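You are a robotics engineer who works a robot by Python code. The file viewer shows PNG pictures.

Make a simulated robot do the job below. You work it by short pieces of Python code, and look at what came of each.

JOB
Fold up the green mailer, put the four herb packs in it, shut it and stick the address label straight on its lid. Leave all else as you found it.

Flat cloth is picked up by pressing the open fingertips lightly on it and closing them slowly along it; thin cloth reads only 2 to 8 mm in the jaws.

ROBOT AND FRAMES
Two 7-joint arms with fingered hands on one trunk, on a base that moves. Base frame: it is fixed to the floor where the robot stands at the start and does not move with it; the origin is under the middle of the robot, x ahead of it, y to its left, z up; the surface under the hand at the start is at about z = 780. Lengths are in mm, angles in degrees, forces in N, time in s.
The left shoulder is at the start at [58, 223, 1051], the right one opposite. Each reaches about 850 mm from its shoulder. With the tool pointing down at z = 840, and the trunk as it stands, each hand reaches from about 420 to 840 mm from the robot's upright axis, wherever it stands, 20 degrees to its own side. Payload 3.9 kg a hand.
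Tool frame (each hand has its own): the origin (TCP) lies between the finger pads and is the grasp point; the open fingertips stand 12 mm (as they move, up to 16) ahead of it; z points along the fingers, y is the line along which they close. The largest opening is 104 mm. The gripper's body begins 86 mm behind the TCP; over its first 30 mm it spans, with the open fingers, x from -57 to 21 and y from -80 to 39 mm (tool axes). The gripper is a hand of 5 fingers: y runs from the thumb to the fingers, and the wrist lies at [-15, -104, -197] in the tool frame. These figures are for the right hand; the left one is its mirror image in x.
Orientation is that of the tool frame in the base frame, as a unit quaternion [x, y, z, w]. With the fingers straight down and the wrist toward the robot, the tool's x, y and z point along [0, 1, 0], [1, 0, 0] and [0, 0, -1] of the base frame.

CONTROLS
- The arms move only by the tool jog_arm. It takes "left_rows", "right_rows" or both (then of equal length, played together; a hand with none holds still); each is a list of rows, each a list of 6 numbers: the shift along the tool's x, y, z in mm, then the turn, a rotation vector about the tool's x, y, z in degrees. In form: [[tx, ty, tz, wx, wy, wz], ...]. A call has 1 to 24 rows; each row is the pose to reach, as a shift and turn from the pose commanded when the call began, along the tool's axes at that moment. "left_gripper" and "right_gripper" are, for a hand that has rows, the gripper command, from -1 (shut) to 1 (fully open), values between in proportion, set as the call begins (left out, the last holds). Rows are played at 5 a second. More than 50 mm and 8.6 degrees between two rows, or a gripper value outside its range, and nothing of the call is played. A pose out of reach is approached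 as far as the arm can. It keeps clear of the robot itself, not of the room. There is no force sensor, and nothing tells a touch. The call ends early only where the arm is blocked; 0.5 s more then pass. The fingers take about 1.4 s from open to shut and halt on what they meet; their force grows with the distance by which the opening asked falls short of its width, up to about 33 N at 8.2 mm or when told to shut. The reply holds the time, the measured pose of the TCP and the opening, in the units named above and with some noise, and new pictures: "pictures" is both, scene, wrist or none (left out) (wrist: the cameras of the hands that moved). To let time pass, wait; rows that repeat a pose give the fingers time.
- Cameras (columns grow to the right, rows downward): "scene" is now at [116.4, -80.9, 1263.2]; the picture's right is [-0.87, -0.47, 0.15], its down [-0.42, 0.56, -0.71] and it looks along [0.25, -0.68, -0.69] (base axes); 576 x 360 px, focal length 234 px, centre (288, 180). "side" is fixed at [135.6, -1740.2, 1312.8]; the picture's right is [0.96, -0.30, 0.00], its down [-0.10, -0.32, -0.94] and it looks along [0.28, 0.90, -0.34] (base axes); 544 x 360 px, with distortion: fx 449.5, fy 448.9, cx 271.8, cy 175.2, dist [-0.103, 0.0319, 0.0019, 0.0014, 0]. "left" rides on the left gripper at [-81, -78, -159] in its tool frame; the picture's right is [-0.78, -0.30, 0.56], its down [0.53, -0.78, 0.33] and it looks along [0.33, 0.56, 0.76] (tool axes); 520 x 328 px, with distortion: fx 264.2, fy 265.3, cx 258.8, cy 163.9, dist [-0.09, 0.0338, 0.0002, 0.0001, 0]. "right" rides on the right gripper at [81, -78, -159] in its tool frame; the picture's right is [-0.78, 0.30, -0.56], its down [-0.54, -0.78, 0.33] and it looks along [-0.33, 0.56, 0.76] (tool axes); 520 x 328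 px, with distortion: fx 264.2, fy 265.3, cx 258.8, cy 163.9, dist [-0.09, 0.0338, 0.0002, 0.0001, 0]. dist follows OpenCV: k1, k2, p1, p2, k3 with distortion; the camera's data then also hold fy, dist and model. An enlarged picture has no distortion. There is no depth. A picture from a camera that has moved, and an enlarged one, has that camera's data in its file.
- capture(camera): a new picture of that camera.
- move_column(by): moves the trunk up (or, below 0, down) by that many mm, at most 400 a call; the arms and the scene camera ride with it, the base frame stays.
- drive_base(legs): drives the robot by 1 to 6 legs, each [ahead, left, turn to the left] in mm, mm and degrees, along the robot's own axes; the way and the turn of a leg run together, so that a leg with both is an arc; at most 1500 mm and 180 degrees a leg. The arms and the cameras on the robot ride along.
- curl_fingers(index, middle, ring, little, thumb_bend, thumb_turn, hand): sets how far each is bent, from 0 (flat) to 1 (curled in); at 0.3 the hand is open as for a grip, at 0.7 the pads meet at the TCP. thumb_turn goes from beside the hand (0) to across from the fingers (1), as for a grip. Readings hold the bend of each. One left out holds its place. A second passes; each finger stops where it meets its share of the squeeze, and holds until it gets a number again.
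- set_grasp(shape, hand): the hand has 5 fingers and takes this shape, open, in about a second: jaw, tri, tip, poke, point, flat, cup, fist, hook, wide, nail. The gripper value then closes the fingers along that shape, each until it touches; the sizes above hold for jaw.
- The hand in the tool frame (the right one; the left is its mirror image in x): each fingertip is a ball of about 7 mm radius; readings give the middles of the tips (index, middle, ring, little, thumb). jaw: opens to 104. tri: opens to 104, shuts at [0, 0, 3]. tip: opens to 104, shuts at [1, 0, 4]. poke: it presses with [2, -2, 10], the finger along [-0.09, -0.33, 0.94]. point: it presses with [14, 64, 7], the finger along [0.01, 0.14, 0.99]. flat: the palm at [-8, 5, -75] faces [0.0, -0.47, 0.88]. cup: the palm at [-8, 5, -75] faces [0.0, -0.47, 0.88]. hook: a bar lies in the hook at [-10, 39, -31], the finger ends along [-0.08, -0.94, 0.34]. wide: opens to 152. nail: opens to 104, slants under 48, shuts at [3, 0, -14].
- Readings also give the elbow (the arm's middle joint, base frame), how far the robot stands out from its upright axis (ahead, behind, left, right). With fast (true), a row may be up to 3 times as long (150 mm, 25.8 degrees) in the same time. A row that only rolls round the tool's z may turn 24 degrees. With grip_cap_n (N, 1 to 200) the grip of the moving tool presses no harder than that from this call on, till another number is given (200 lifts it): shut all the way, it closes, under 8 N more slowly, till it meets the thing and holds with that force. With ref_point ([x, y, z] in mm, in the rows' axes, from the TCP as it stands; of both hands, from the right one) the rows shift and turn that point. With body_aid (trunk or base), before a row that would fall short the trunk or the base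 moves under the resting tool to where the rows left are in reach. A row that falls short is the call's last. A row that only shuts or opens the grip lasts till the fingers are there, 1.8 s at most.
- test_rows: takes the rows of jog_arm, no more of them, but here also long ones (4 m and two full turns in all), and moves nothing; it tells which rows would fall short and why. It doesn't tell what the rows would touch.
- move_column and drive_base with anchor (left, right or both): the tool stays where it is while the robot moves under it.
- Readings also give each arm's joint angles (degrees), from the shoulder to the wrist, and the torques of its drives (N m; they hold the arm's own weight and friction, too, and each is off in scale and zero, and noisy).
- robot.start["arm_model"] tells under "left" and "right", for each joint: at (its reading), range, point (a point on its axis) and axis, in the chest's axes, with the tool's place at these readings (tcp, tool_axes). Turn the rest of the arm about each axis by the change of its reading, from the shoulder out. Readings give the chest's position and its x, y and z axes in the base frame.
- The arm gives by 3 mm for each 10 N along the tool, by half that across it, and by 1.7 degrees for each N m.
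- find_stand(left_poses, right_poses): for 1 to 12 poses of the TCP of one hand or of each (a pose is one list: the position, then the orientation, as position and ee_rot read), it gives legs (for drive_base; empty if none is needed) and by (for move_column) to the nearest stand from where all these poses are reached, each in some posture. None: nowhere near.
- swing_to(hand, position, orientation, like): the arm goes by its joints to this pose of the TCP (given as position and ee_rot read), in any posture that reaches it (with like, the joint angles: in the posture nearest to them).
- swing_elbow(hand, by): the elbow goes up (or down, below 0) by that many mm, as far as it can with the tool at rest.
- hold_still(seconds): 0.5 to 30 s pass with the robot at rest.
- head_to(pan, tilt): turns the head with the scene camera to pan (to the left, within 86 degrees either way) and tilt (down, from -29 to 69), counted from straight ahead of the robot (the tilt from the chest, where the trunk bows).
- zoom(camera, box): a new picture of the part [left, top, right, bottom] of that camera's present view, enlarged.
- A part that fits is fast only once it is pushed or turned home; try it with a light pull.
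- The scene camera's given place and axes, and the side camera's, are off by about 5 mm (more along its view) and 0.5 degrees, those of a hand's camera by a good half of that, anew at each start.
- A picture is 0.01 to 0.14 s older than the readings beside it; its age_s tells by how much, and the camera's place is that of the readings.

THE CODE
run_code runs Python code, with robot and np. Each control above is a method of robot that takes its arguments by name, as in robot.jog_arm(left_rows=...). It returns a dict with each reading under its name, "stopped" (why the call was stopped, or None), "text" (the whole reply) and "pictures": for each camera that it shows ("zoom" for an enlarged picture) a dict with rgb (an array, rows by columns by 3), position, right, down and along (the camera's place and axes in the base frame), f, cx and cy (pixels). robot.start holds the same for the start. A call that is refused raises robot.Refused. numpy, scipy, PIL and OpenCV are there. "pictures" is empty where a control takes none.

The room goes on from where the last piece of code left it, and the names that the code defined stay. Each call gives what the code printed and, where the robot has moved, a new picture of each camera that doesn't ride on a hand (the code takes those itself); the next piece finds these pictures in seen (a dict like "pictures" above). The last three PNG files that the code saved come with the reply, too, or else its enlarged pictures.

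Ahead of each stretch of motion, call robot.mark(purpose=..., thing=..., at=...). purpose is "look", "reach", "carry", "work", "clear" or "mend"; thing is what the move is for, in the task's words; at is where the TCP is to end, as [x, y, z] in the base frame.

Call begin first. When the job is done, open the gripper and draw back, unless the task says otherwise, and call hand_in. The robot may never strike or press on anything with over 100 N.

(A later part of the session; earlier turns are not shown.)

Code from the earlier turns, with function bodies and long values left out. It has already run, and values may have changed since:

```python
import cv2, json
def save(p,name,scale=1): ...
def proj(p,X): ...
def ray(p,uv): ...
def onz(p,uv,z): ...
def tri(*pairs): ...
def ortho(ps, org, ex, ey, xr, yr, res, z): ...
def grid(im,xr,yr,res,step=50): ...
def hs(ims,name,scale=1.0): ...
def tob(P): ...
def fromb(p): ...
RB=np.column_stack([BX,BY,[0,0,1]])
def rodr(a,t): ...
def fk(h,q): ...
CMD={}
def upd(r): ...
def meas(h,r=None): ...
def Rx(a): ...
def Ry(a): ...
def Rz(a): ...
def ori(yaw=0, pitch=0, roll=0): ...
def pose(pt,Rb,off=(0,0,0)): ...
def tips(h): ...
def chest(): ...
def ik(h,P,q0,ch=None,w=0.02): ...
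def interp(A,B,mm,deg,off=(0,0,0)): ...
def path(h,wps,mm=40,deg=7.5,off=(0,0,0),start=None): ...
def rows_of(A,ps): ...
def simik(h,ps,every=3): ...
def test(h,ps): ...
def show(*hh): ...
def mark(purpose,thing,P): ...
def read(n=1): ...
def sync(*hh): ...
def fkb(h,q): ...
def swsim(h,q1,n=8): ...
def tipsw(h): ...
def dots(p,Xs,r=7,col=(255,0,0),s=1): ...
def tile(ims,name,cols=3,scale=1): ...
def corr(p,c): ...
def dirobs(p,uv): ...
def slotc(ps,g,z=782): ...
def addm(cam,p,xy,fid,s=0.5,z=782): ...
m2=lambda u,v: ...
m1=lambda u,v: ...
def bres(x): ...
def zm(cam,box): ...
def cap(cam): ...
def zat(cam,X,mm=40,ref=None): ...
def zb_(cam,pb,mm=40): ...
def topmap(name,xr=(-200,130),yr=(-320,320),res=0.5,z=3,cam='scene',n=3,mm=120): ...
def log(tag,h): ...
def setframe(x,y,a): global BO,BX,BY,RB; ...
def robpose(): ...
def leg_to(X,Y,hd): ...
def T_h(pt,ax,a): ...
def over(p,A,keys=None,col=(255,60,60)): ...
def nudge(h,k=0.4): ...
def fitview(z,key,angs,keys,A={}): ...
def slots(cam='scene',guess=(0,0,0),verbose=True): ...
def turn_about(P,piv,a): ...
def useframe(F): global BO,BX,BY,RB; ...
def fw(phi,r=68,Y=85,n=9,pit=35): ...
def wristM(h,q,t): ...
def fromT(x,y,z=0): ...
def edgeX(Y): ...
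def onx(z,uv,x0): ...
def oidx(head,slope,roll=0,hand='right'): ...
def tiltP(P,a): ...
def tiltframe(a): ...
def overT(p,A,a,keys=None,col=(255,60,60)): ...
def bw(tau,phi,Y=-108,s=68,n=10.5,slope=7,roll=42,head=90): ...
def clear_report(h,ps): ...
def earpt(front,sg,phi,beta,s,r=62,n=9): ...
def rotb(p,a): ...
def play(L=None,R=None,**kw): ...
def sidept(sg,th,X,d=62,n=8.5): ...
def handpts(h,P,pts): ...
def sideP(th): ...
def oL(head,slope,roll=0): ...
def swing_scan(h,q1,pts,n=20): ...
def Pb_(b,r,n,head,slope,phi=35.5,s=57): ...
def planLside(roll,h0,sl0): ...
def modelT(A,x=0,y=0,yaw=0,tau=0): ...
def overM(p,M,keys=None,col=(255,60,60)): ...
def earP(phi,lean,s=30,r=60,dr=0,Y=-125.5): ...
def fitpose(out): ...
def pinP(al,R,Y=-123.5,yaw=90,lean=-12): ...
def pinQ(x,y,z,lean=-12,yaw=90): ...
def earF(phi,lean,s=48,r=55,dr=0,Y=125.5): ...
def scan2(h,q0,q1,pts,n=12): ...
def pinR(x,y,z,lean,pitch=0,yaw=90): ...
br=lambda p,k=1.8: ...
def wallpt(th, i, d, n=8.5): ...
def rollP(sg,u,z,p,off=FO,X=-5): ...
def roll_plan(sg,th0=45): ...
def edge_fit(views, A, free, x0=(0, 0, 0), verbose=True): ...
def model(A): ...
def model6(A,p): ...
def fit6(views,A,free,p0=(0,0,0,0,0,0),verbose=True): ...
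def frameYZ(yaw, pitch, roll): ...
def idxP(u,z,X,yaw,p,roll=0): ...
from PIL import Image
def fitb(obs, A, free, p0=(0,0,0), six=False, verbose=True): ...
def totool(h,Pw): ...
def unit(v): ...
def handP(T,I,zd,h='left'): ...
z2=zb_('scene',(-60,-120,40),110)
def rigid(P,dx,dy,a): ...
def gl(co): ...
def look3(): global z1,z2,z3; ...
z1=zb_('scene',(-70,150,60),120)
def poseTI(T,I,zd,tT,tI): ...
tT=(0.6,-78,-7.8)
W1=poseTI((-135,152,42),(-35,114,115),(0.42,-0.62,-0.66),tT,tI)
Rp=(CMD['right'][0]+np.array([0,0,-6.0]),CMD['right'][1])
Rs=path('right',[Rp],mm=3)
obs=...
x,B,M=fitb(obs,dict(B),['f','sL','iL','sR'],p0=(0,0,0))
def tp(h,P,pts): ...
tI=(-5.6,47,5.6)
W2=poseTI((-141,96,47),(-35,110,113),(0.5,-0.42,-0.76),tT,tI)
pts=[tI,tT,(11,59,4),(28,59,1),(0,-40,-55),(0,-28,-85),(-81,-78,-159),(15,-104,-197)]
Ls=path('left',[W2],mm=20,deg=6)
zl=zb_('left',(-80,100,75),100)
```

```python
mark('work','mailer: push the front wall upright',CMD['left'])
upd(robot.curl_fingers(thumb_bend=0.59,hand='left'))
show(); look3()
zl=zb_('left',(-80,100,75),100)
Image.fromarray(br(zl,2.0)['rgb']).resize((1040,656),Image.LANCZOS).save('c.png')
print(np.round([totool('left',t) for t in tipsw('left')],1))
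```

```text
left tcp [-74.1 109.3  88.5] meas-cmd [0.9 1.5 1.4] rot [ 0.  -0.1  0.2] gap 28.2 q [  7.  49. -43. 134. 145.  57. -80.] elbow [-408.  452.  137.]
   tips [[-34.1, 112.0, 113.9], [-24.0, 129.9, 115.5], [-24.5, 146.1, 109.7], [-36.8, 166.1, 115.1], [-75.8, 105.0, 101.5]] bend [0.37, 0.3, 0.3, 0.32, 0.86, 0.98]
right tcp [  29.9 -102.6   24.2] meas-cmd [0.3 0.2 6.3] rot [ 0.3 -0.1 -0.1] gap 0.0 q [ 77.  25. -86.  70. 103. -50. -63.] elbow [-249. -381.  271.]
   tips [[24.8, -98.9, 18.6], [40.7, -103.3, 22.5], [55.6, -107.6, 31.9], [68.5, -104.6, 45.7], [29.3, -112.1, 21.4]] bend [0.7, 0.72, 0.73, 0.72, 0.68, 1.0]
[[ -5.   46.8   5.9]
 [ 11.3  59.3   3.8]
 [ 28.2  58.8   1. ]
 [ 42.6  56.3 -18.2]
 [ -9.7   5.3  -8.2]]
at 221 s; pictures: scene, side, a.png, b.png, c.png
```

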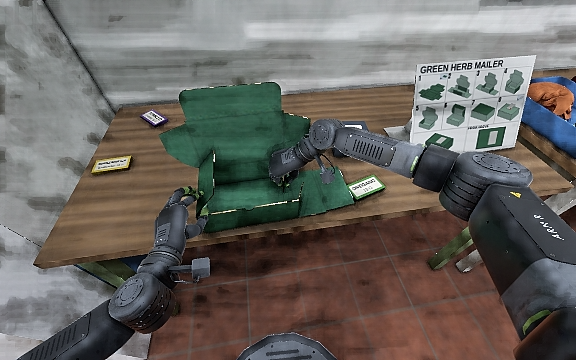

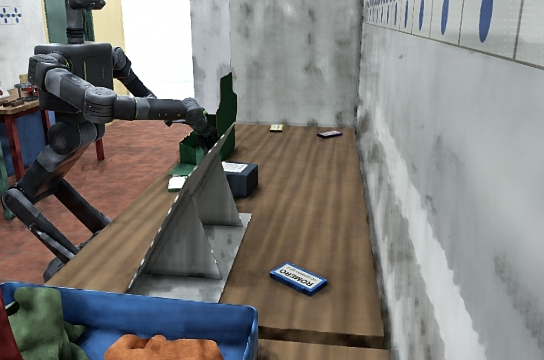

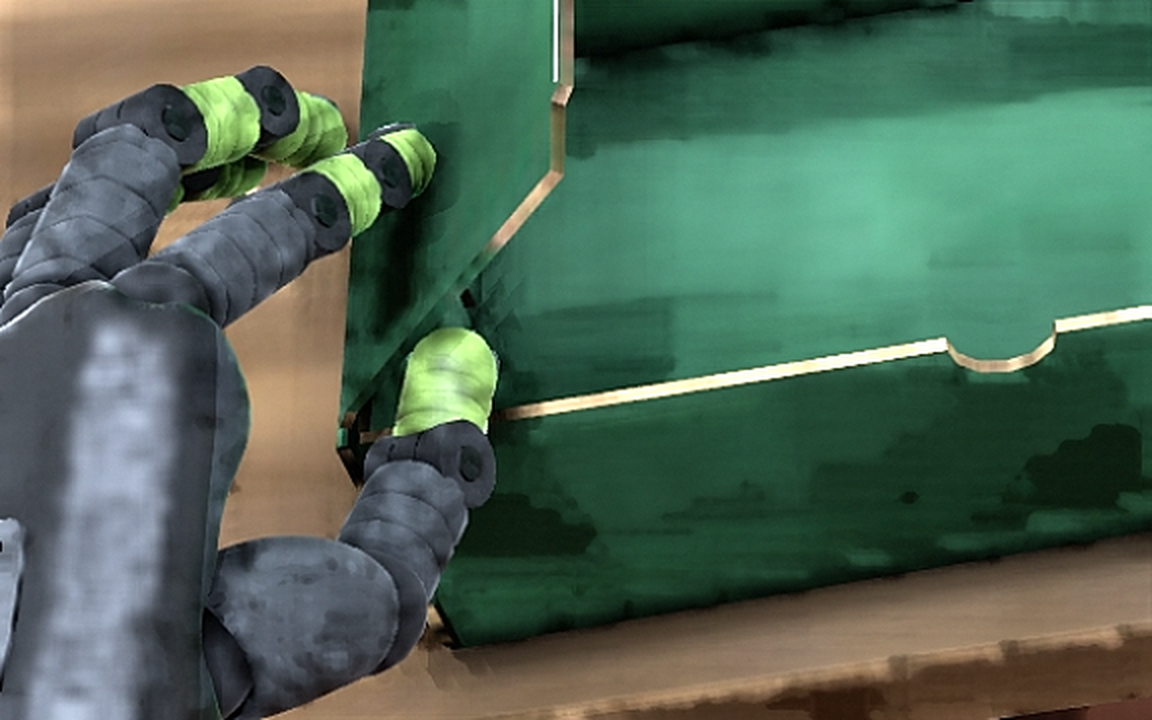

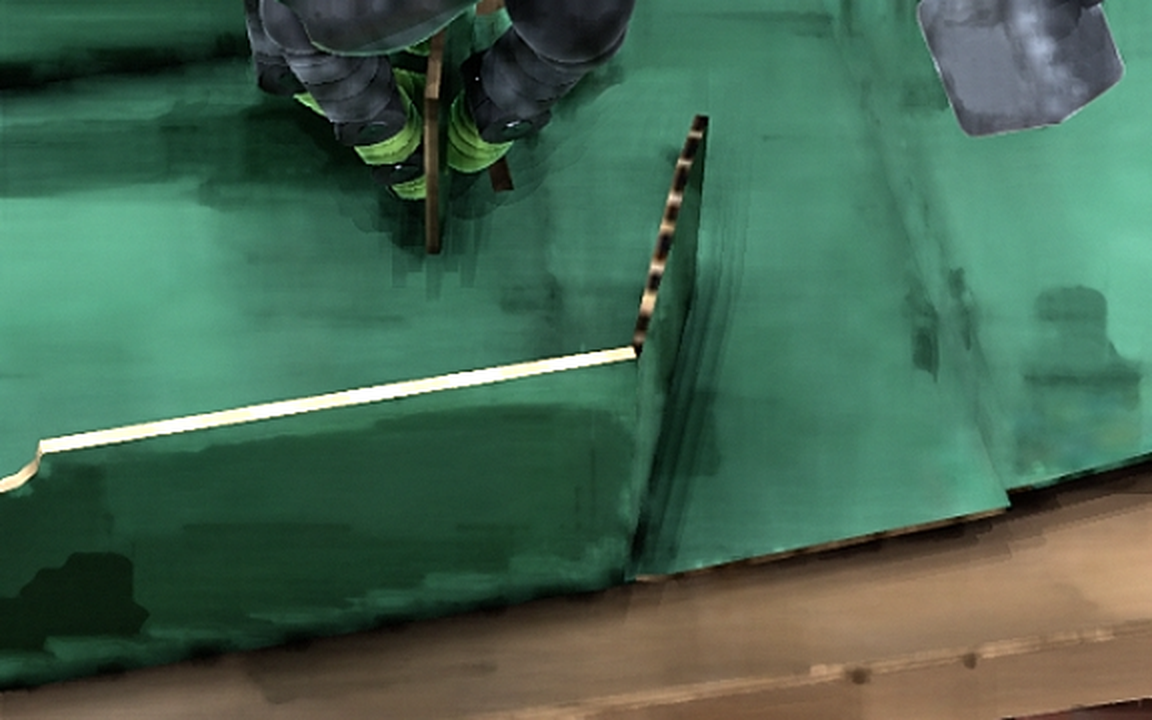

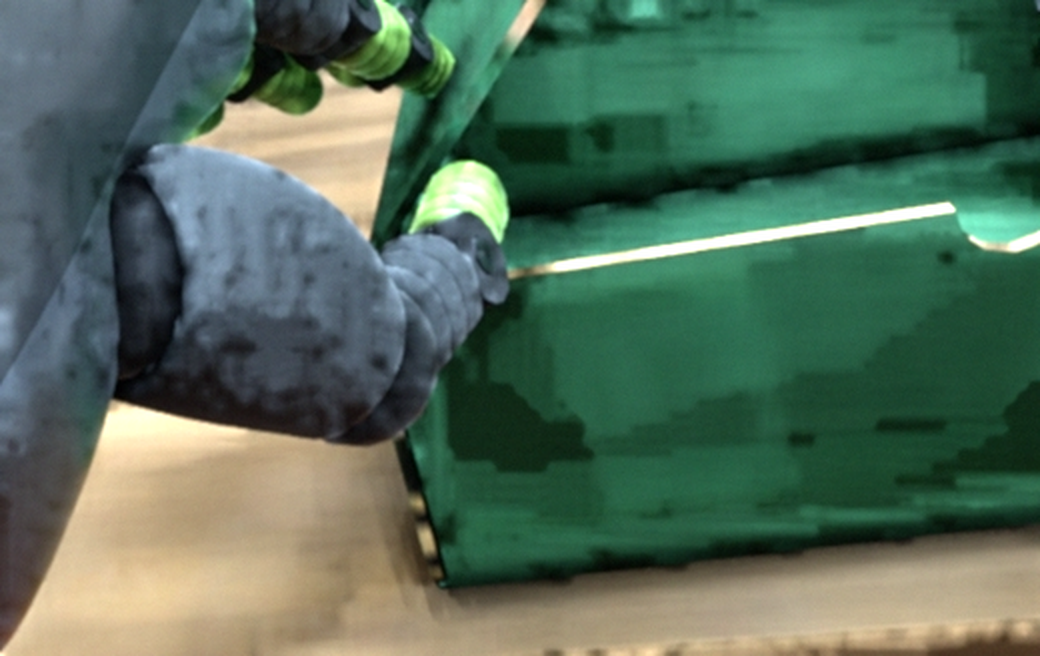

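```python
obs=[(z2,'slot',8,(503,190)),(z2,'f',1,(636,352)),(z2,'sR',3,(1008,508)),(z2,'sR',0,(632,580)),
     (z1,'f',2,(362,438)),(z1,'sL',3,(341,448)),(z1,'iL',11,(557,173)),(z1,'f',3,(452,646))]
x,B,M=fitb(obs,dict(B),['f','sL','iL','sR'],p0=(0,0,0))
x6,B6,M6=fitb(obs,dict(B),['f','sL','iL','sR'],p0=(0,0,0),six=True)
for nm,a,b in [('IP',(488,260),(470,462)),('tip',(463,198),(450,372)),('MCP',(335,375),(345,610))]:
    X,e=tri((zl,np.array(a)/2),(z1,np.array(b)/2))
    print(nm,e,np.round(tob(X),1),np.round(totool('left',X),1))
za=zb_('scene',(-90,110,85),55); zb=zb_('left',(-90,110,85),50); zc=zb_('right',(-85,110,85),70); zd=zb_('side',(-85,110,85),70)
ims=[cv2.resize(br(q,1.8)['rgb'],(720,450),interpolation=cv2.INTER_CUBIC) for q in (za,zb,zc,zd)]
Image.fromarray(np.vstack([np.hstack(ims[:2]),np.hstack(ims[2:])])).save('a.png')
```

```text
pose [ 3.   0.8 -0.9] {'f': np.float64(90.5), 'sL': np.float64(90.2), 'iL': np.float64(42.0), 'sR': np.float64(3.6)}
res [[-0.2, -0.3], [-0.1, -0.2], [-0.5, -0.1], [0.4, 0.8], [-1.5, 0.1], [0.2, 0.1], [-0.1, 0.4], [2.5, -0.7]]
pose [ 1.9  1.2 -0.6  1.5 -0.   0.5] {'f': np.float64(90.5), 'sL': np.float64(90.1), 'iL': np.float64(41.7), 'sR': np.float64(3.8)}
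res [[-0.7, -0.1], [0.7, -0.3], [-0.5, -0.1], [0.5, 1.0], [-1.6, -0.0], [-0.0, 0.1], [0.0, -0.1], [1.7, -0.4]]
IP [0.0, 0.0] [-98.2 100.9 100.2] [-14.9 -13.9 -19.4]
tip [0.4, 0.4] [-78.3 104.8 102.2] [-10.5   3.8 -10.2]
MCP [1.0, 1.0] [-127.   122.7  103.1] [  0.6 -30.5 -47.5]
at 221 s; pictures: a.png
```

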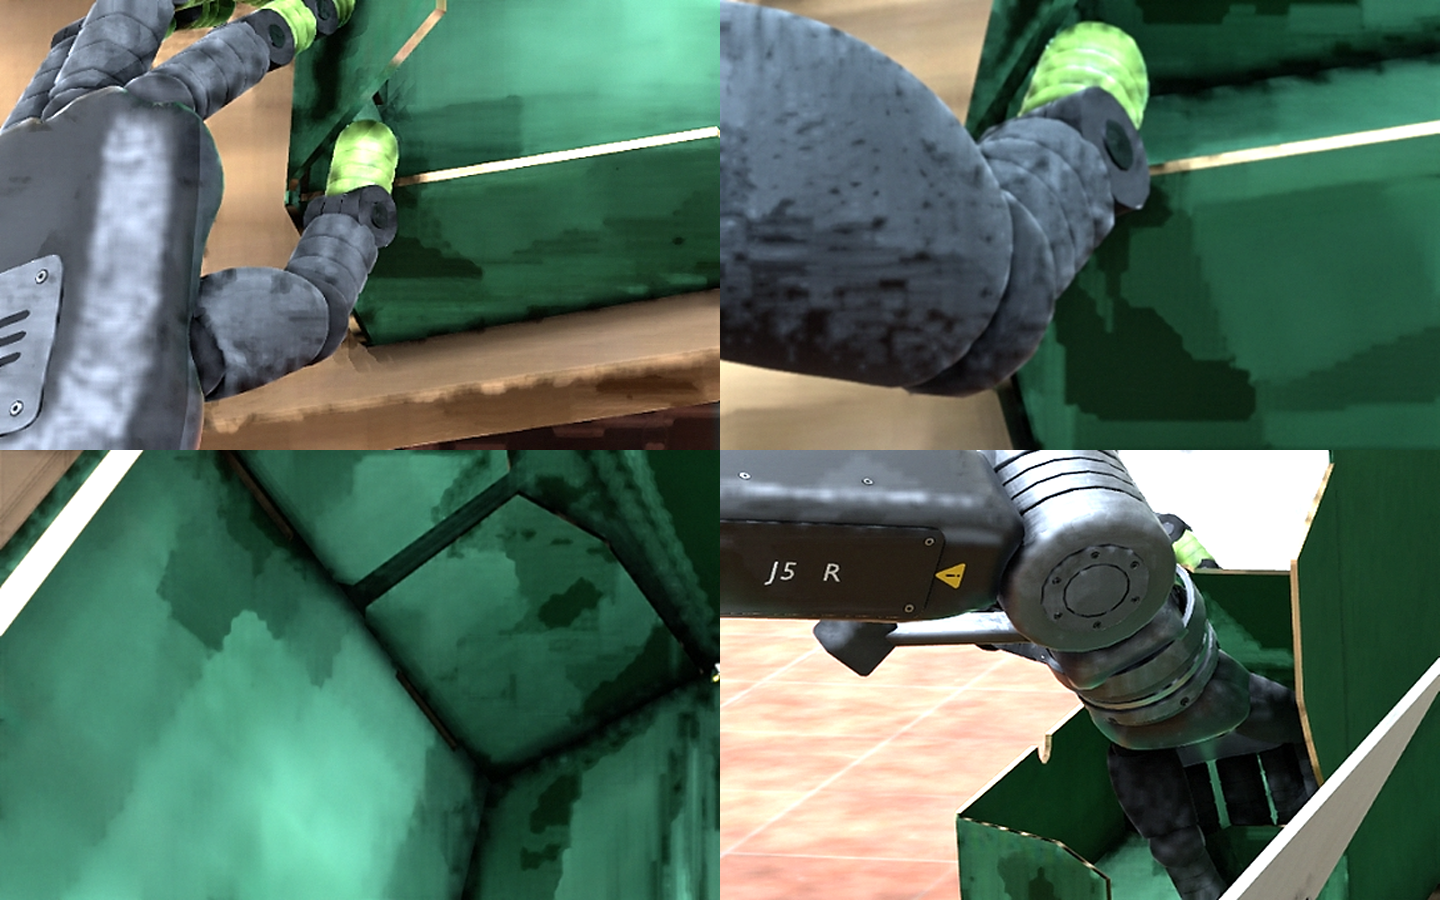

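```python
setframe(2.5,1.0,-0.8); show()
def shiftP(P,d): return (P[0]+RB@np.array(d,float),P[1])
Wa=shiftP(CMD['left'],(-16,0,0))
mark('work','mailer: fold the left inner wall over the ears',Wa)
r=play(L=path('left',[Wa],mm=8))
show(); look3()
print(np.round([totool('left',t) for t in tipsw('left')],1))
```

```text
left tcp [-78.1 107.3  88.5] meas-cmd [0.8 1.5 1.4] rot [ 0.  -0.1  0.2] gap 28.2 q [  7.  49. -43. 134. 145.  57. -80.] elbow [-417.  445.  137.]
   tips [[-38.2, 110.5, 113.9], [-28.3, 128.5, 115.5], [-29.0, 144.7, 109.7], [-41.6, 164.5, 115.1], [-79.8, 102.9, 101.5]] bend [0.37, 0.3, 0.3, 0.32, 0.86, 0.98]
right tcp [  28.8 -103.2   24.2] meas-cmd [0.3 0.3 6.3] rot [ 0.3 -0.1 -0.1] gap 0.0 q [ 77.  25. -86.  70. 103. -50. -63.] elbow [-246. -386.  271.]
   tips [[23.7, -99.6, 18.6], [39.6, -103.8, 22.5], [54.6, -107.8, 31.9], [67.5, -104.7, 45.7], [28.4, -112.7, 21.4]] bend [0.7, 0.72, 0.73, 0.72, 0.68, 1.0]
left tcp [-96.  106.4  90.7] meas-cmd [-1.   0.6  3.6] rot [-0.  -0.4  0.3] gap 83.2 q [  5.  49. -44. 137. 142.  58. -79.] elbow [-427.  448.  137.]
   tips [[-55.8, 109.2, 117.2], [-46.3, 127.8, 117.9], [-47.1, 143.9, 112.1], [-59.7, 163.7, 117.4], [-133.3, 94.3, 58.6]] bend [0.37, 0.3, 0.3, 0.32, 0.37, 0.98]
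right tcp [  28.6 -103.4   24.2] meas-cmd [0.  0.  6.3] rot [ 0.3 -0.2 -0.1] gap 0.0 q [ 77.  25. -86.  70. 103. -50. -63.] elbow [-246. -386.  271.]
   tips [[23.4, -99.8, 18.6], [39.4, -104.0, 22.5], [54.7, -108.6, 31.1], [67.2, -104.9, 45.7], [28.7, -113.3, 21.4]] bend [0.7, 0.71, 0.73, 0.72, 0.68, 1.0]
[[ -5.8  47.5   5.7]
 [ 11.3  59.3   3.8]
 [ 28.2  58.8   1. ]
 [ 42.6  56.3 -18.2]
 [  0.1 -50.6   3.5]]
at 222 s; pictures: scene, side, a.png, b.png
```

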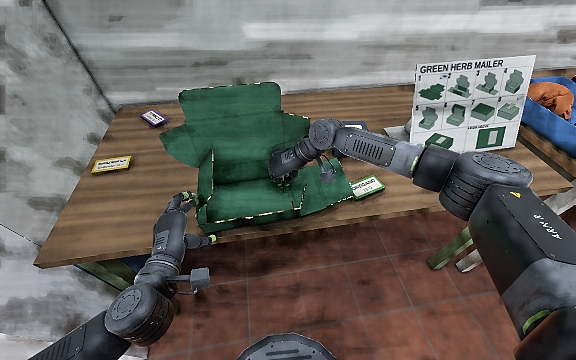

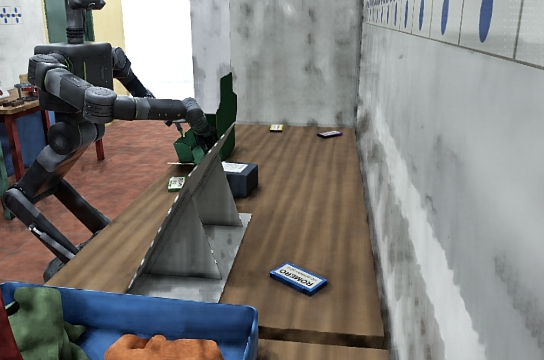

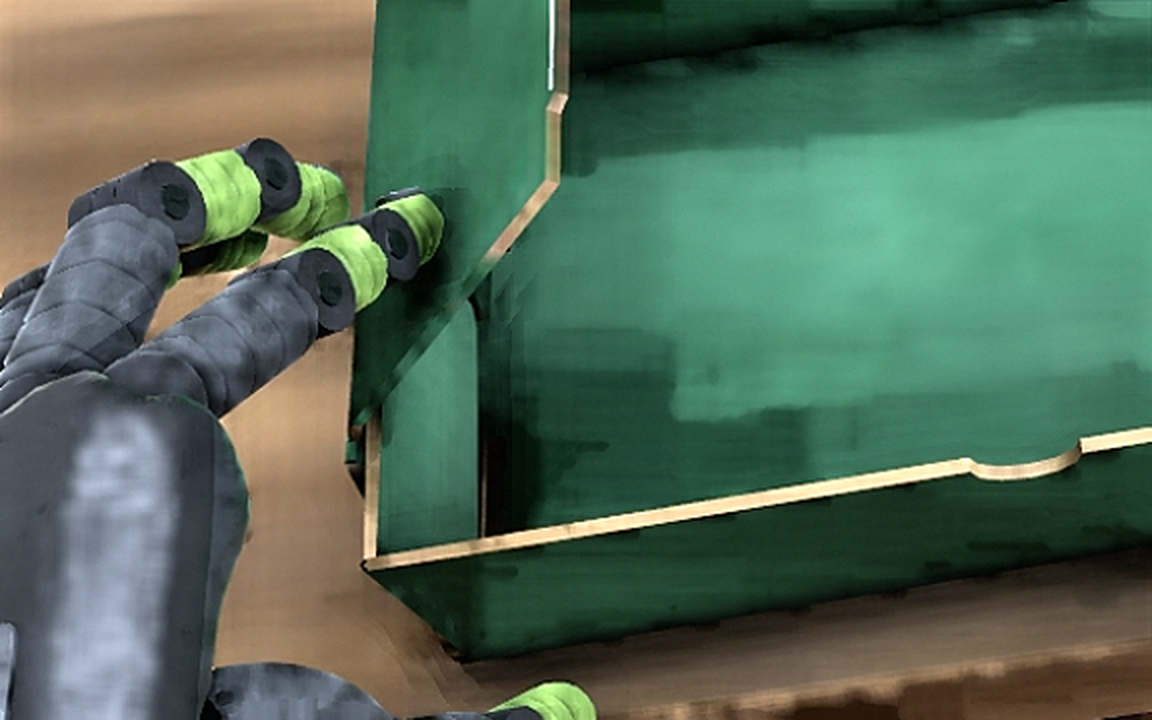

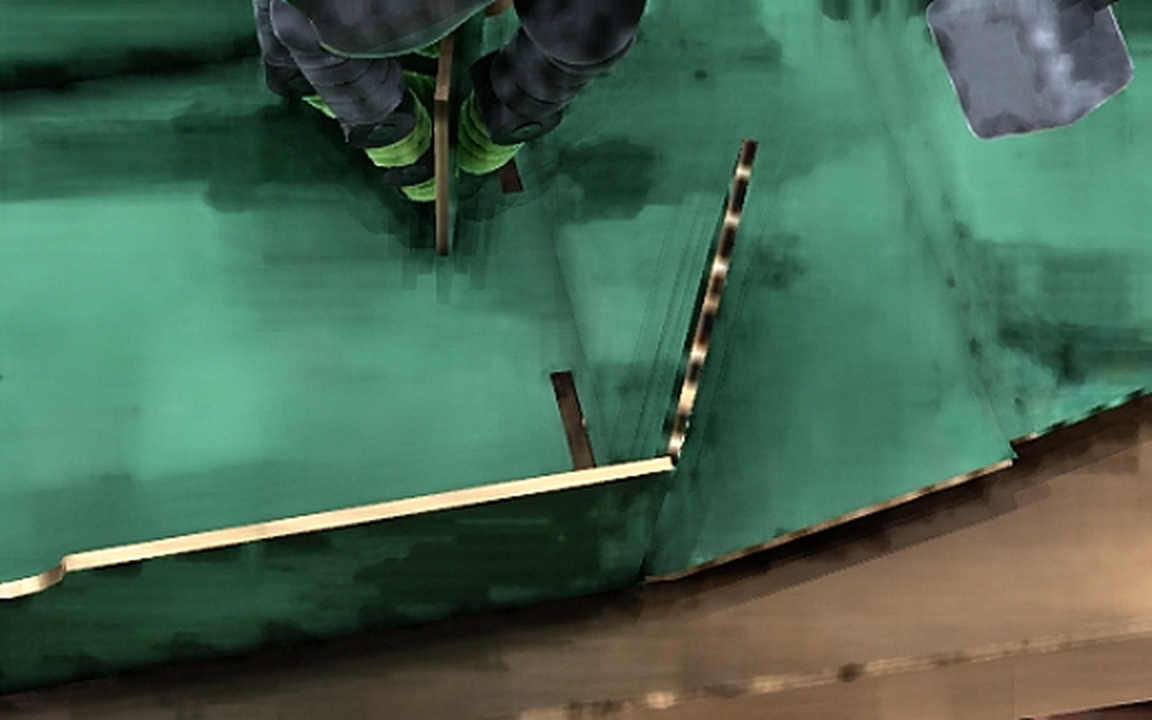

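```python
obs=[(z2,'slot',8,(513,191)),(z2,'slot',9,(560,373)),(z2,'f',1,(674,461)),(z2,'sR',3,(1013,461)),(z2,'sR',0,(645,580)),
     (z1,'f',2,(368,565)),(z1,'sL',3,(350,461)),(z1,'iL',11,(552,182))]
x,B,M=fitb(obs,dict(B),['f','sL','iL','sR'],p0=(0,0,0))
setframe(*x[:3]); show()
tI=(-5.8,47.5,5.7); tT=(0.1,-50.6,3.5)
pts=[tI,tT,(11,59,4),(28,59,1),(0,-45,-55),(0,-28,-85),(-81,-78,-159),(15,-104,-197)]
W3a=poseTI((-125,94,50),(-46,104,111),(0.55,-0.36,-0.76),tT,tI)
W3=poseTI((-115,93,41),(-38,97,101),(0.55,-0.3,-0.78),tT,tI)
Ls=path('left',[W3a,W3],mm=8,deg=4)
for P_ in Ls: print(tp('left',P_,pts))
simik('left',Ls,2)
```

```text
pose [ 0.8 -0.7 -0. ] {'f': np.float64(73.4), 'sL': np.float64(89.8), 'iL': np.float64(40.7), 'sR': np.float64(16.4)}
res [[-0.0, -0.6], [0.3, -0.3], [0.2, -0.1], [0.1, -0.0], [0.1, 0.6], [-0.6, 0.0], [0.0, 0.0], [-0.0, 0.1]]
left tcp [-96.8 107.1  90.7] meas-cmd [-1.   0.6  3.6] rot [-0.  -0.4  0.3] gap 83.2 q [  5.  49. -44. 137. 142.  58. -79.] elbow [-428.  449.  137.]
   tips [[-56.7, 109.9, 117.2], [-47.2, 128.5, 117.9], [-47.9, 144.6, 112.1], [-60.6, 164.5, 117.4], [-134.2, 95.0, 58.6]] bend [0.37, 0.3, 0.3, 0.32, 0.37, 0.98]
right tcp [  27.8 -102.7   24.2] meas-cmd [0.  0.  6.3] rot [ 0.3 -0.2 -0.1] gap 0.0 q [ 77.  25. -86.  70. 103. -50. -63.] elbow [-247. -385.  271.]
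   tips [[22.6, -99.0, 18.6], [38.6, -103.3, 22.5], [53.9, -107.8, 31.1], [66.4, -104.1, 45.7], [27.9, -112.6, 21.4]] bend [0.7, 0.71, 0.73, 0.72, 0.68, 1.0]
[[-51.0, 107.0, 112.0], [-128.0, 94.0, 53.0], [-41.0, 125.0, 113.0], [-42.0, 141.0, 109.0], [-160.0, 117.0, 97.0], [-165.0, 131.0, 128.0], [-257.0, 76.0, 183.0], [-292.0, 173.0, 155.0]]
[[-46.0, 104.0, 111.0], [-123.0, 94.0, 51.0], [-36.0, 122.0, 113.0], [-37.0, 139.0, 109.0], [-155.0, 116.0, 96.0], [-160.0, 129.0, 127.0], [-253.0, 72.0, 180.0], [-287.0, 169.0, 155.0]]
[[-42.0, 100.0, 106.0], [-119.0, 94.0, 46.0], [-32.0, 118.0, 109.0], [-32.0, 135.0, 105.0], [-151.0, 113.0, 91.0], [-156.0, 125.0, 123.0], [-249.0, 67.0, 173.0], [-283.0, 165.0, 152.0]]
[[-38.0, 97.0, 101.0], [-115.0, 93.0, 41.0], [-28.0, 115.0, 104.0], [-28.0, 132.0, 101.0], [-147.0, 111.0, 87.0], [-152.0, 122.0, 119.0], [-245.0, 61.0, 167.0], [-279.0, 161.0, 150.0]]
0 [  7.  48. -45. 136. 143.  59. -82.] 0.0 elbow [-422.  446.  130.] wrist [-293.  173.  155.]
2 [  9.  47. -47. 134. 144.  60. -87.] 0.0 elbow [-411.  439.  126.] wrist [-283.  165.  152.]
3 [ 11.  46. -48. 133. 144.  60. -89.] 0.0 elbow [-406.  435.  124.] wrist [-279.  161.  150.]
at 222 s; pictures: none, as the robot has not moved
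```

```python
mark('work','mailer: fold the left inner wall over the ears',W3)
r=play(L=Ls,grip_cap_n=7)
show(); look3()
zl=zb_('left',(-80,100,75),100)
Image.fromarray(br(zl,2.0)['rgb']).resize((1040,656),Image.LANCZOS).save('c.png')
print(np.round([totool('left',t) for t in tipsw('left')],1))
```

```text
left tcp [-79.5  99.2  77.9] meas-cmd [-1.4 -0.   3.6] rot [-0.3 -0.9  0.5] gap 83.9 q [ 10.  46. -47. 133. 143.  60. -88.] elbow [-408.  435.  129.]
   tips [[-38.0, 97.8, 104.6], [-30.2, 115.6, 108.9], [-30.6, 132.4, 105.5], [-43.1, 151.4, 113.5], [-116.3, 92.4, 43.7]] bend [0.36, 0.3, 0.3, 0.32, 0.37, 0.98]
right tcp [  27.7 -102.8   24.2] meas-cmd [-0.  -0.1  6.3] rot [ 0.3 -0.2 -0.1] gap 0.0 q [ 76.  25. -86.  70. 103. -50. -63.] elbow [-247. -385.  271.]
   tips [[22.6, -99.1, 18.6], [38.5, -103.4, 22.5], [53.9, -107.9, 31.1], [66.3, -104.3, 45.7], [27.9, -112.7, 21.4]] bend [0.7, 0.71, 0.73, 0.72, 0.68, 1.0]
[[ -5.1  48.5   7.2]
 [ 11.3  59.3   3.8]
 [ 28.2  58.8   1. ]
 [ 42.6  56.3 -18.2]
 [  0.1 -50.6   3.5]]
at 224 s; pictures: scene, side, a.png, b.png, c.png
```

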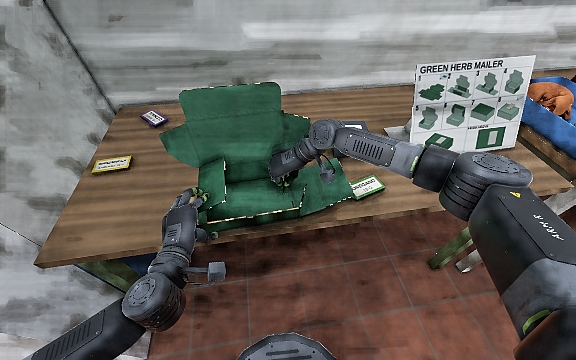

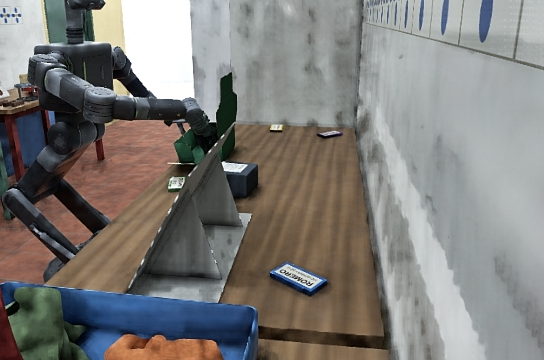

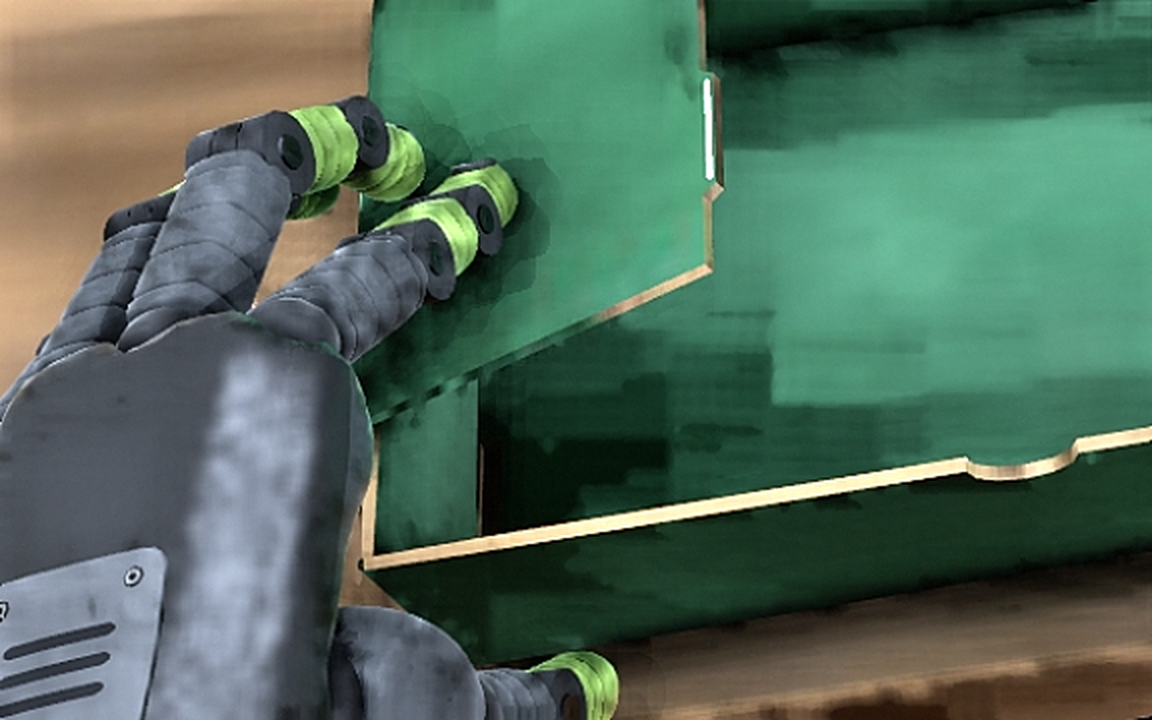

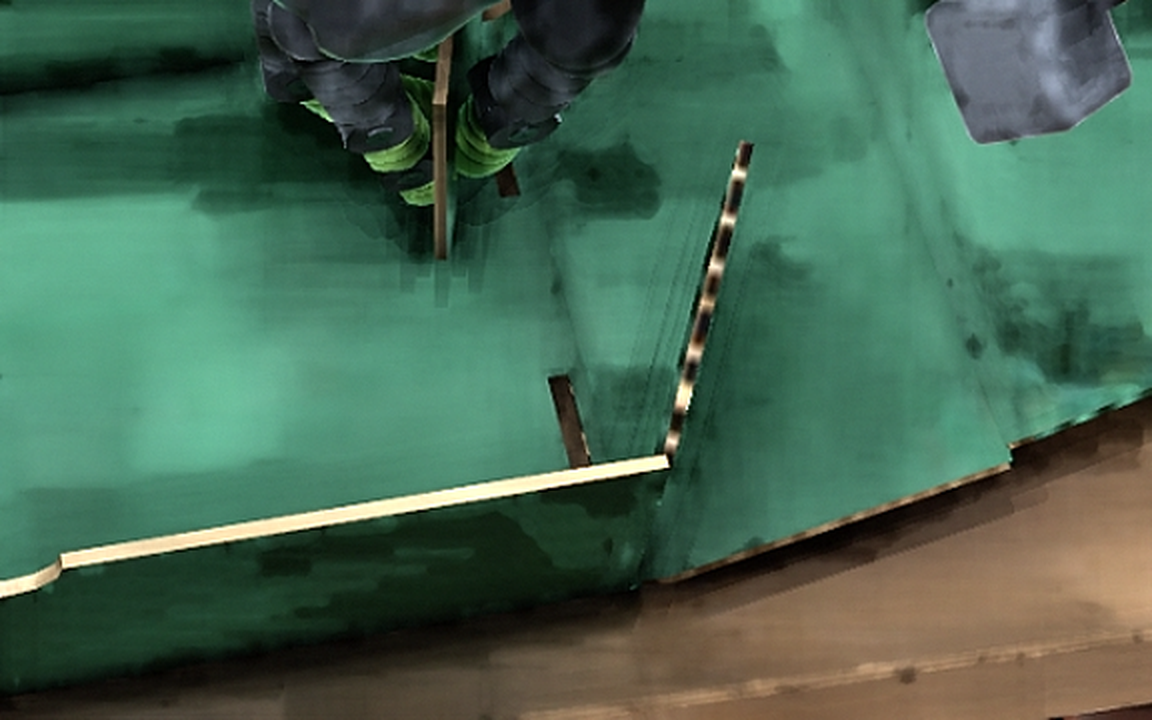

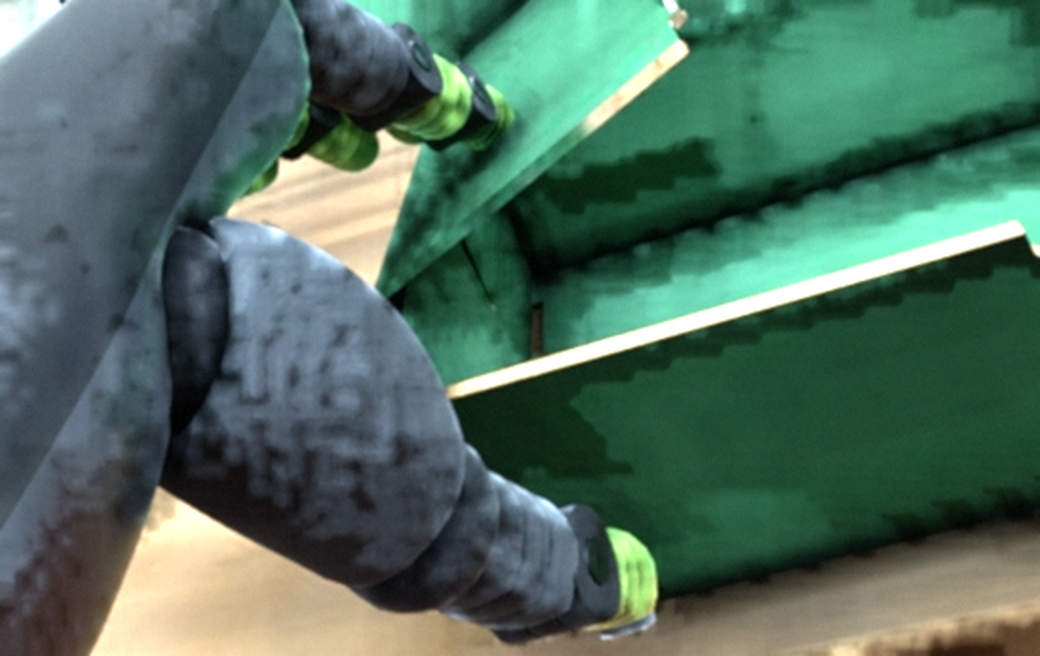

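```python
mark('work','mailer: push the front wall upright',CMD['left'])
upd(robot.curl_fingers(thumb_bend=0.6,hand='left'))
show(); look3()
zl=zb_('left',(-80,100,75),100)
Image.fromarray(br(zl,2.0)['rgb']).resize((1040,656),Image.LANCZOS).save('c.png')
print(np.round([totool('left',t) for t in tipsw('left')],1))
```

```text
left tcp [-80.6  99.5  75.8] meas-cmd [-2.5  0.3  1.5] rot [-0.1 -0.5  0.4] gap 66.5 q [ 10.  46. -48. 133. 143.  60. -88.] elbow [-408.  435.  129.]
   tips [[-37.6, 98.1, 105.6], [-31.0, 115.7, 106.5], [-31.4, 132.5, 103.2], [-43.8, 151.5, 111.3], [-101.9, 92.2, 53.8]] bend [0.34, 0.3, 0.3, 0.32, 0.58, 0.98]
right tcp [  28.  -102.7   24.2] meas-cmd [0.2 0.  6.3] rot [ 0.3 -0.2 -0.1] gap 0.0 q [ 77.  25. -86.  70. 103. -50. -63.] elbow [-247. -385.  271.]
   tips [[22.9, -99.0, 18.6], [38.8, -103.3, 22.5], [54.2, -107.8, 31.1], [66.6, -104.1, 45.7], [27.1, -112.7, 21.1]] bend [0.7, 0.72, 0.73, 0.72, 0.68, 1.0]
[[ -5.8  51.7   5.6]
 [ 11.3  59.3   3.8]
 [ 28.2  58.8   1. ]
 [ 42.6  56.3 -18.2]
 [ -2.5 -31.    4.8]]
at 225 s; pictures: scene, side, a.png, b.png, c.png
```

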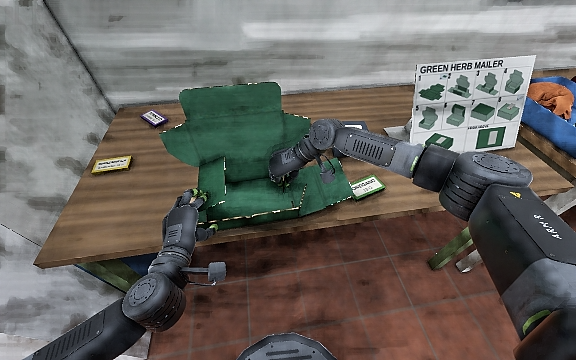

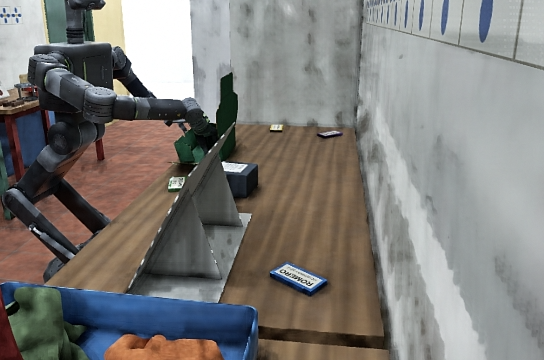

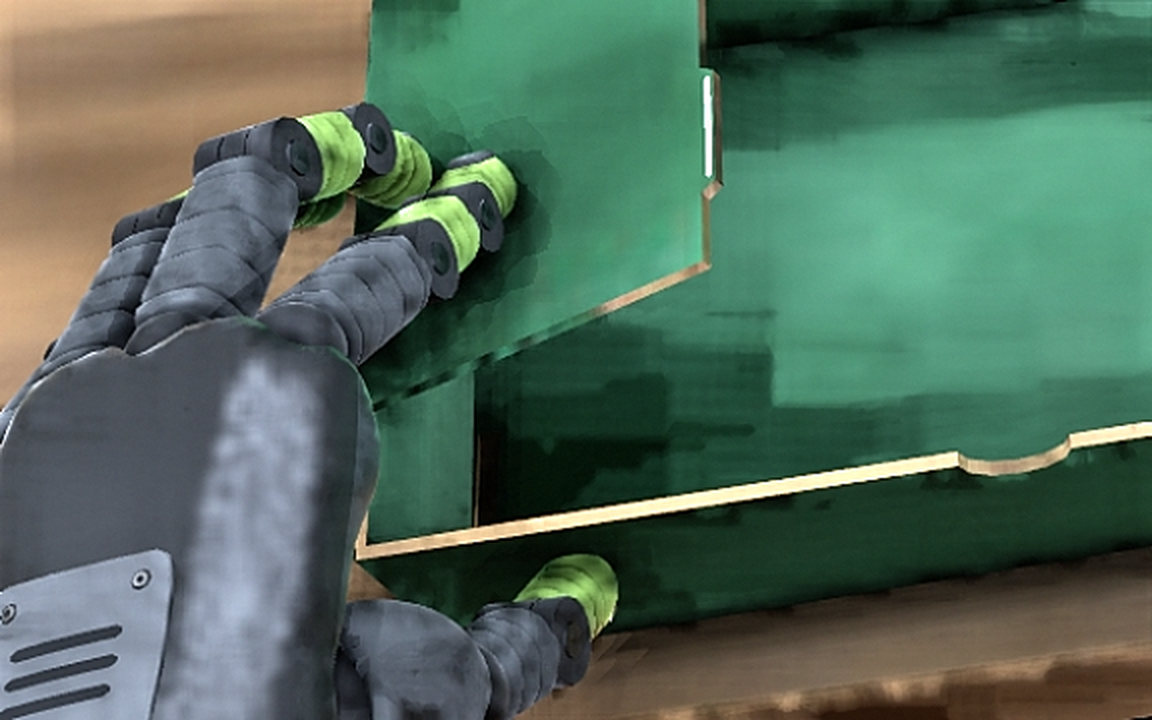

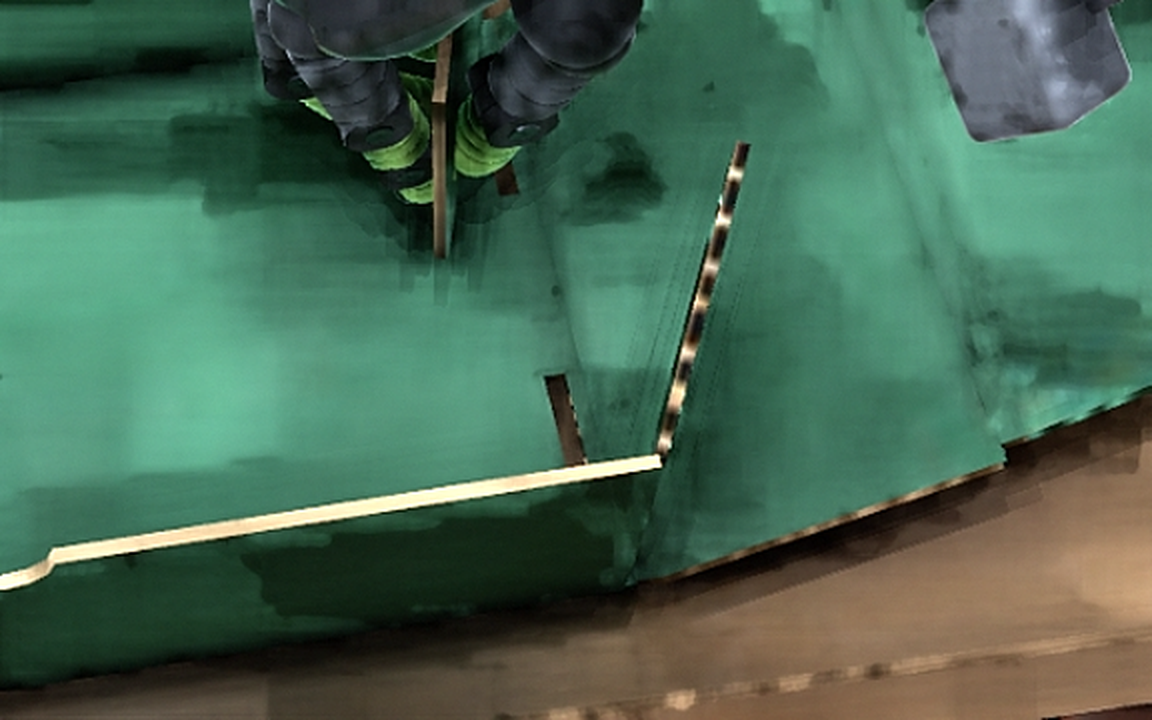

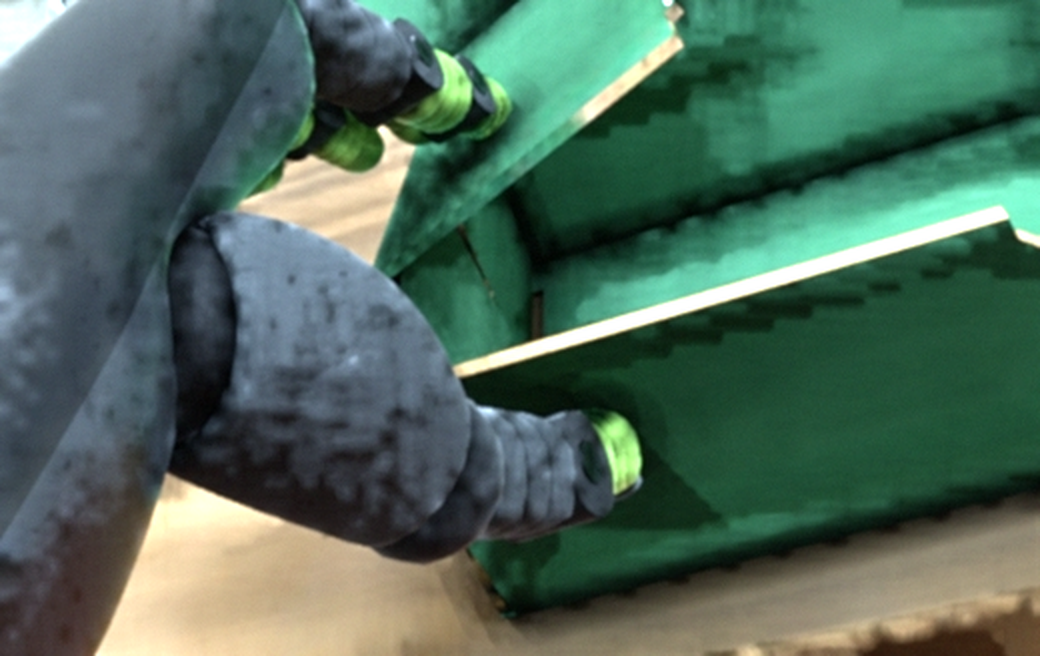

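```python
obs=[(z2,'slot',8,(509,194)),(z2,'slot',9,(554,376)),(z2,'f',1,(660,460)),(z2,'sR',3,(1003,465)),(z2,'sR',0,(635,580)),
     (z1,'f',2,(362,553)),(z1,'iL',11,(706,265)),(zl,'iL',11,(680,42)),(zl,'f',3,(512,612))]
x,B,M=fitb(obs,dict(B),['f','iL','sR'],p0=(0,0,0))
x6,B6,M6=fitb(obs,dict(B),['f','iL','sR'],p0=(0,0,0),six=True)
za=zb_('right',(-20,122,50),70); zd=zb_('side',(-40,60,40),130)
ims=[cv2.resize(br(q,1.8)['rgb'],(720,450),interpolation=cv2.INTER_CUBIC) for q in (za,zd)]
Image.fromarray(np.hstack(ims)).save('a.png')
```

```text
pose [ 1.5  1.  -0.6] {'f': np.float64(74.2), 'iL': np.float64(68.8), 'sR': np.float64(17.3)}
res [[-0.4, -0.7], [-0.2, -0.2], [0.2, -0.1], [-0.0, 0.0], [-0.1, 1.4], [-2.2, 0.1], [0.4, -0.5], [0.4, -0.4], [1.5, 0.2]]
pose [ 1.8  0.9 -0.6 -0.4 -0.1  0. ] {'f': np.float64(74.2), 'iL': np.float64(68.5), 'sR': np.float64(17.3)}
res [[-0.4, -0.7], [-0.2, -0.2], [0.2, -0.1], [-0.1, 0.0], [-0.2, 1.4], [-1.9, 0.1], [0.4, -0.5], [0.4, -0.3], [1.8, 0.3]]
at 225 s; pictures: a.png
```

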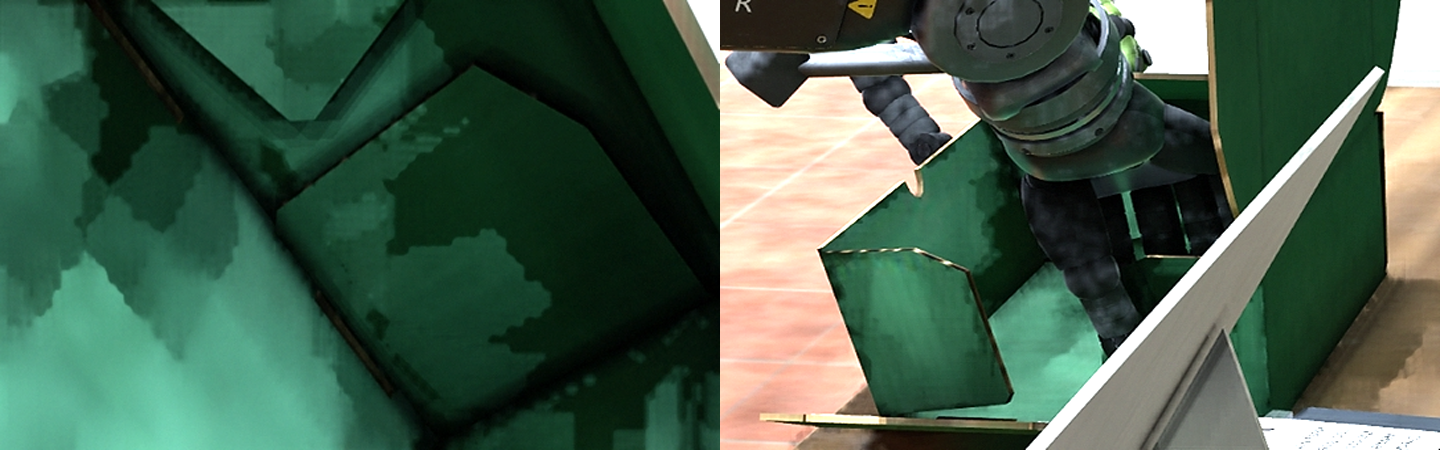

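```python
setframe(1.5,1.0,-0.6)
tT=(-2.5,-31,4.8); tI=(-5.8,51.7,5.6)
pts=[tI,tT,(11,59,4),(28,59,1),(0,-45,-55),(0,-28,-85),(-81,-78,-159),(15,-104,-197)]
print(tp('left',CMD['left'],pts))
W4=poseTI((-96,90,45),(-32,94,97),(0.55,-0.27,-0.79),tT,tI)
Ls=path('left',[W4],mm=4,deg=3)
print(tp('left',W4,pts),len(Ls))
mark('work','mailer: push the front wall upright, press the inner wall on the ears',W4)
r=play(L=Ls)
show(); look3()
zl=zb_('left',(-80,100,75),100)
Image.fromarray(br(zl,2.0)['rgb']).resize((1040,656),Image.LANCZOS).save('c.png')
print(np.round([totool('left',t) for t in tipsw('left')],1))
```

```text
[[-37.0, 96.0, 104.0], [-102.0, 90.0, 52.0], [-31.0, 113.0, 104.0], [-31.0, 130.0, 101.0], [-150.0, 108.0, 87.0], [-155.0, 119.0, 119.0], [-247.0, 58.0, 167.0], [-282.0, 157.0, 150.0]]
[[-32.0, 94.0, 97.0], [-96.0, 90.0, 45.0], [-26.0, 111.0, 98.0], [-26.0, 128.0, 96.0], [-144.0, 107.0, 79.0], [-150.0, 117.0, 112.0], [-243.0, 54.0, 156.0], [-277.0, 154.0, 143.0]] 3
left tcp [-78.8  96.3  71.3] meas-cmd [-3.9 -0.1  4.1] rot [-0.4 -0.5  0.2] gap 65.6 q [ 11.  46. -48. 132. 142.  60. -90.] elbow [-412.  426.  124.]
   tips [[-36.5, 95.5, 101.9], [-29.7, 111.8, 103.1], [-30.2, 128.7, 100.3], [-42.8, 147.4, 108.8], [-97.4, 89.4, 51.0]] bend [0.34, 0.3, 0.3, 0.32, 0.4, 0.98]
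right tcp [  27.5 -104.7   24.7] meas-cmd [ 0.1 -1.2  6.8] rot [ 0.3 -0.4 -0.2] gap 0.0 q [ 76.  25. -86.  70. 103. -50. -63.] elbow [-244. -389.  271.]
   tips [[22.3, -101.0, 19.0], [38.3, -105.1, 23.1], [53.0, -109.8, 32.5], [66.0, -105.8, 46.4], [28.0, -114.6, 21.3]] bend [0.7, 0.72, 0.73, 0.72, 0.68, 1.0]
[[ -4.7  51.8   4.7]
 [ 11.3  59.3   3.8]
 [ 28.2  58.8   1. ]
 [ 42.6  56.3 -18.2]
 [ -3.1 -27.8   4.8]]
at 226 s; pictures: scene, side, a.png, b.png, c.png
```

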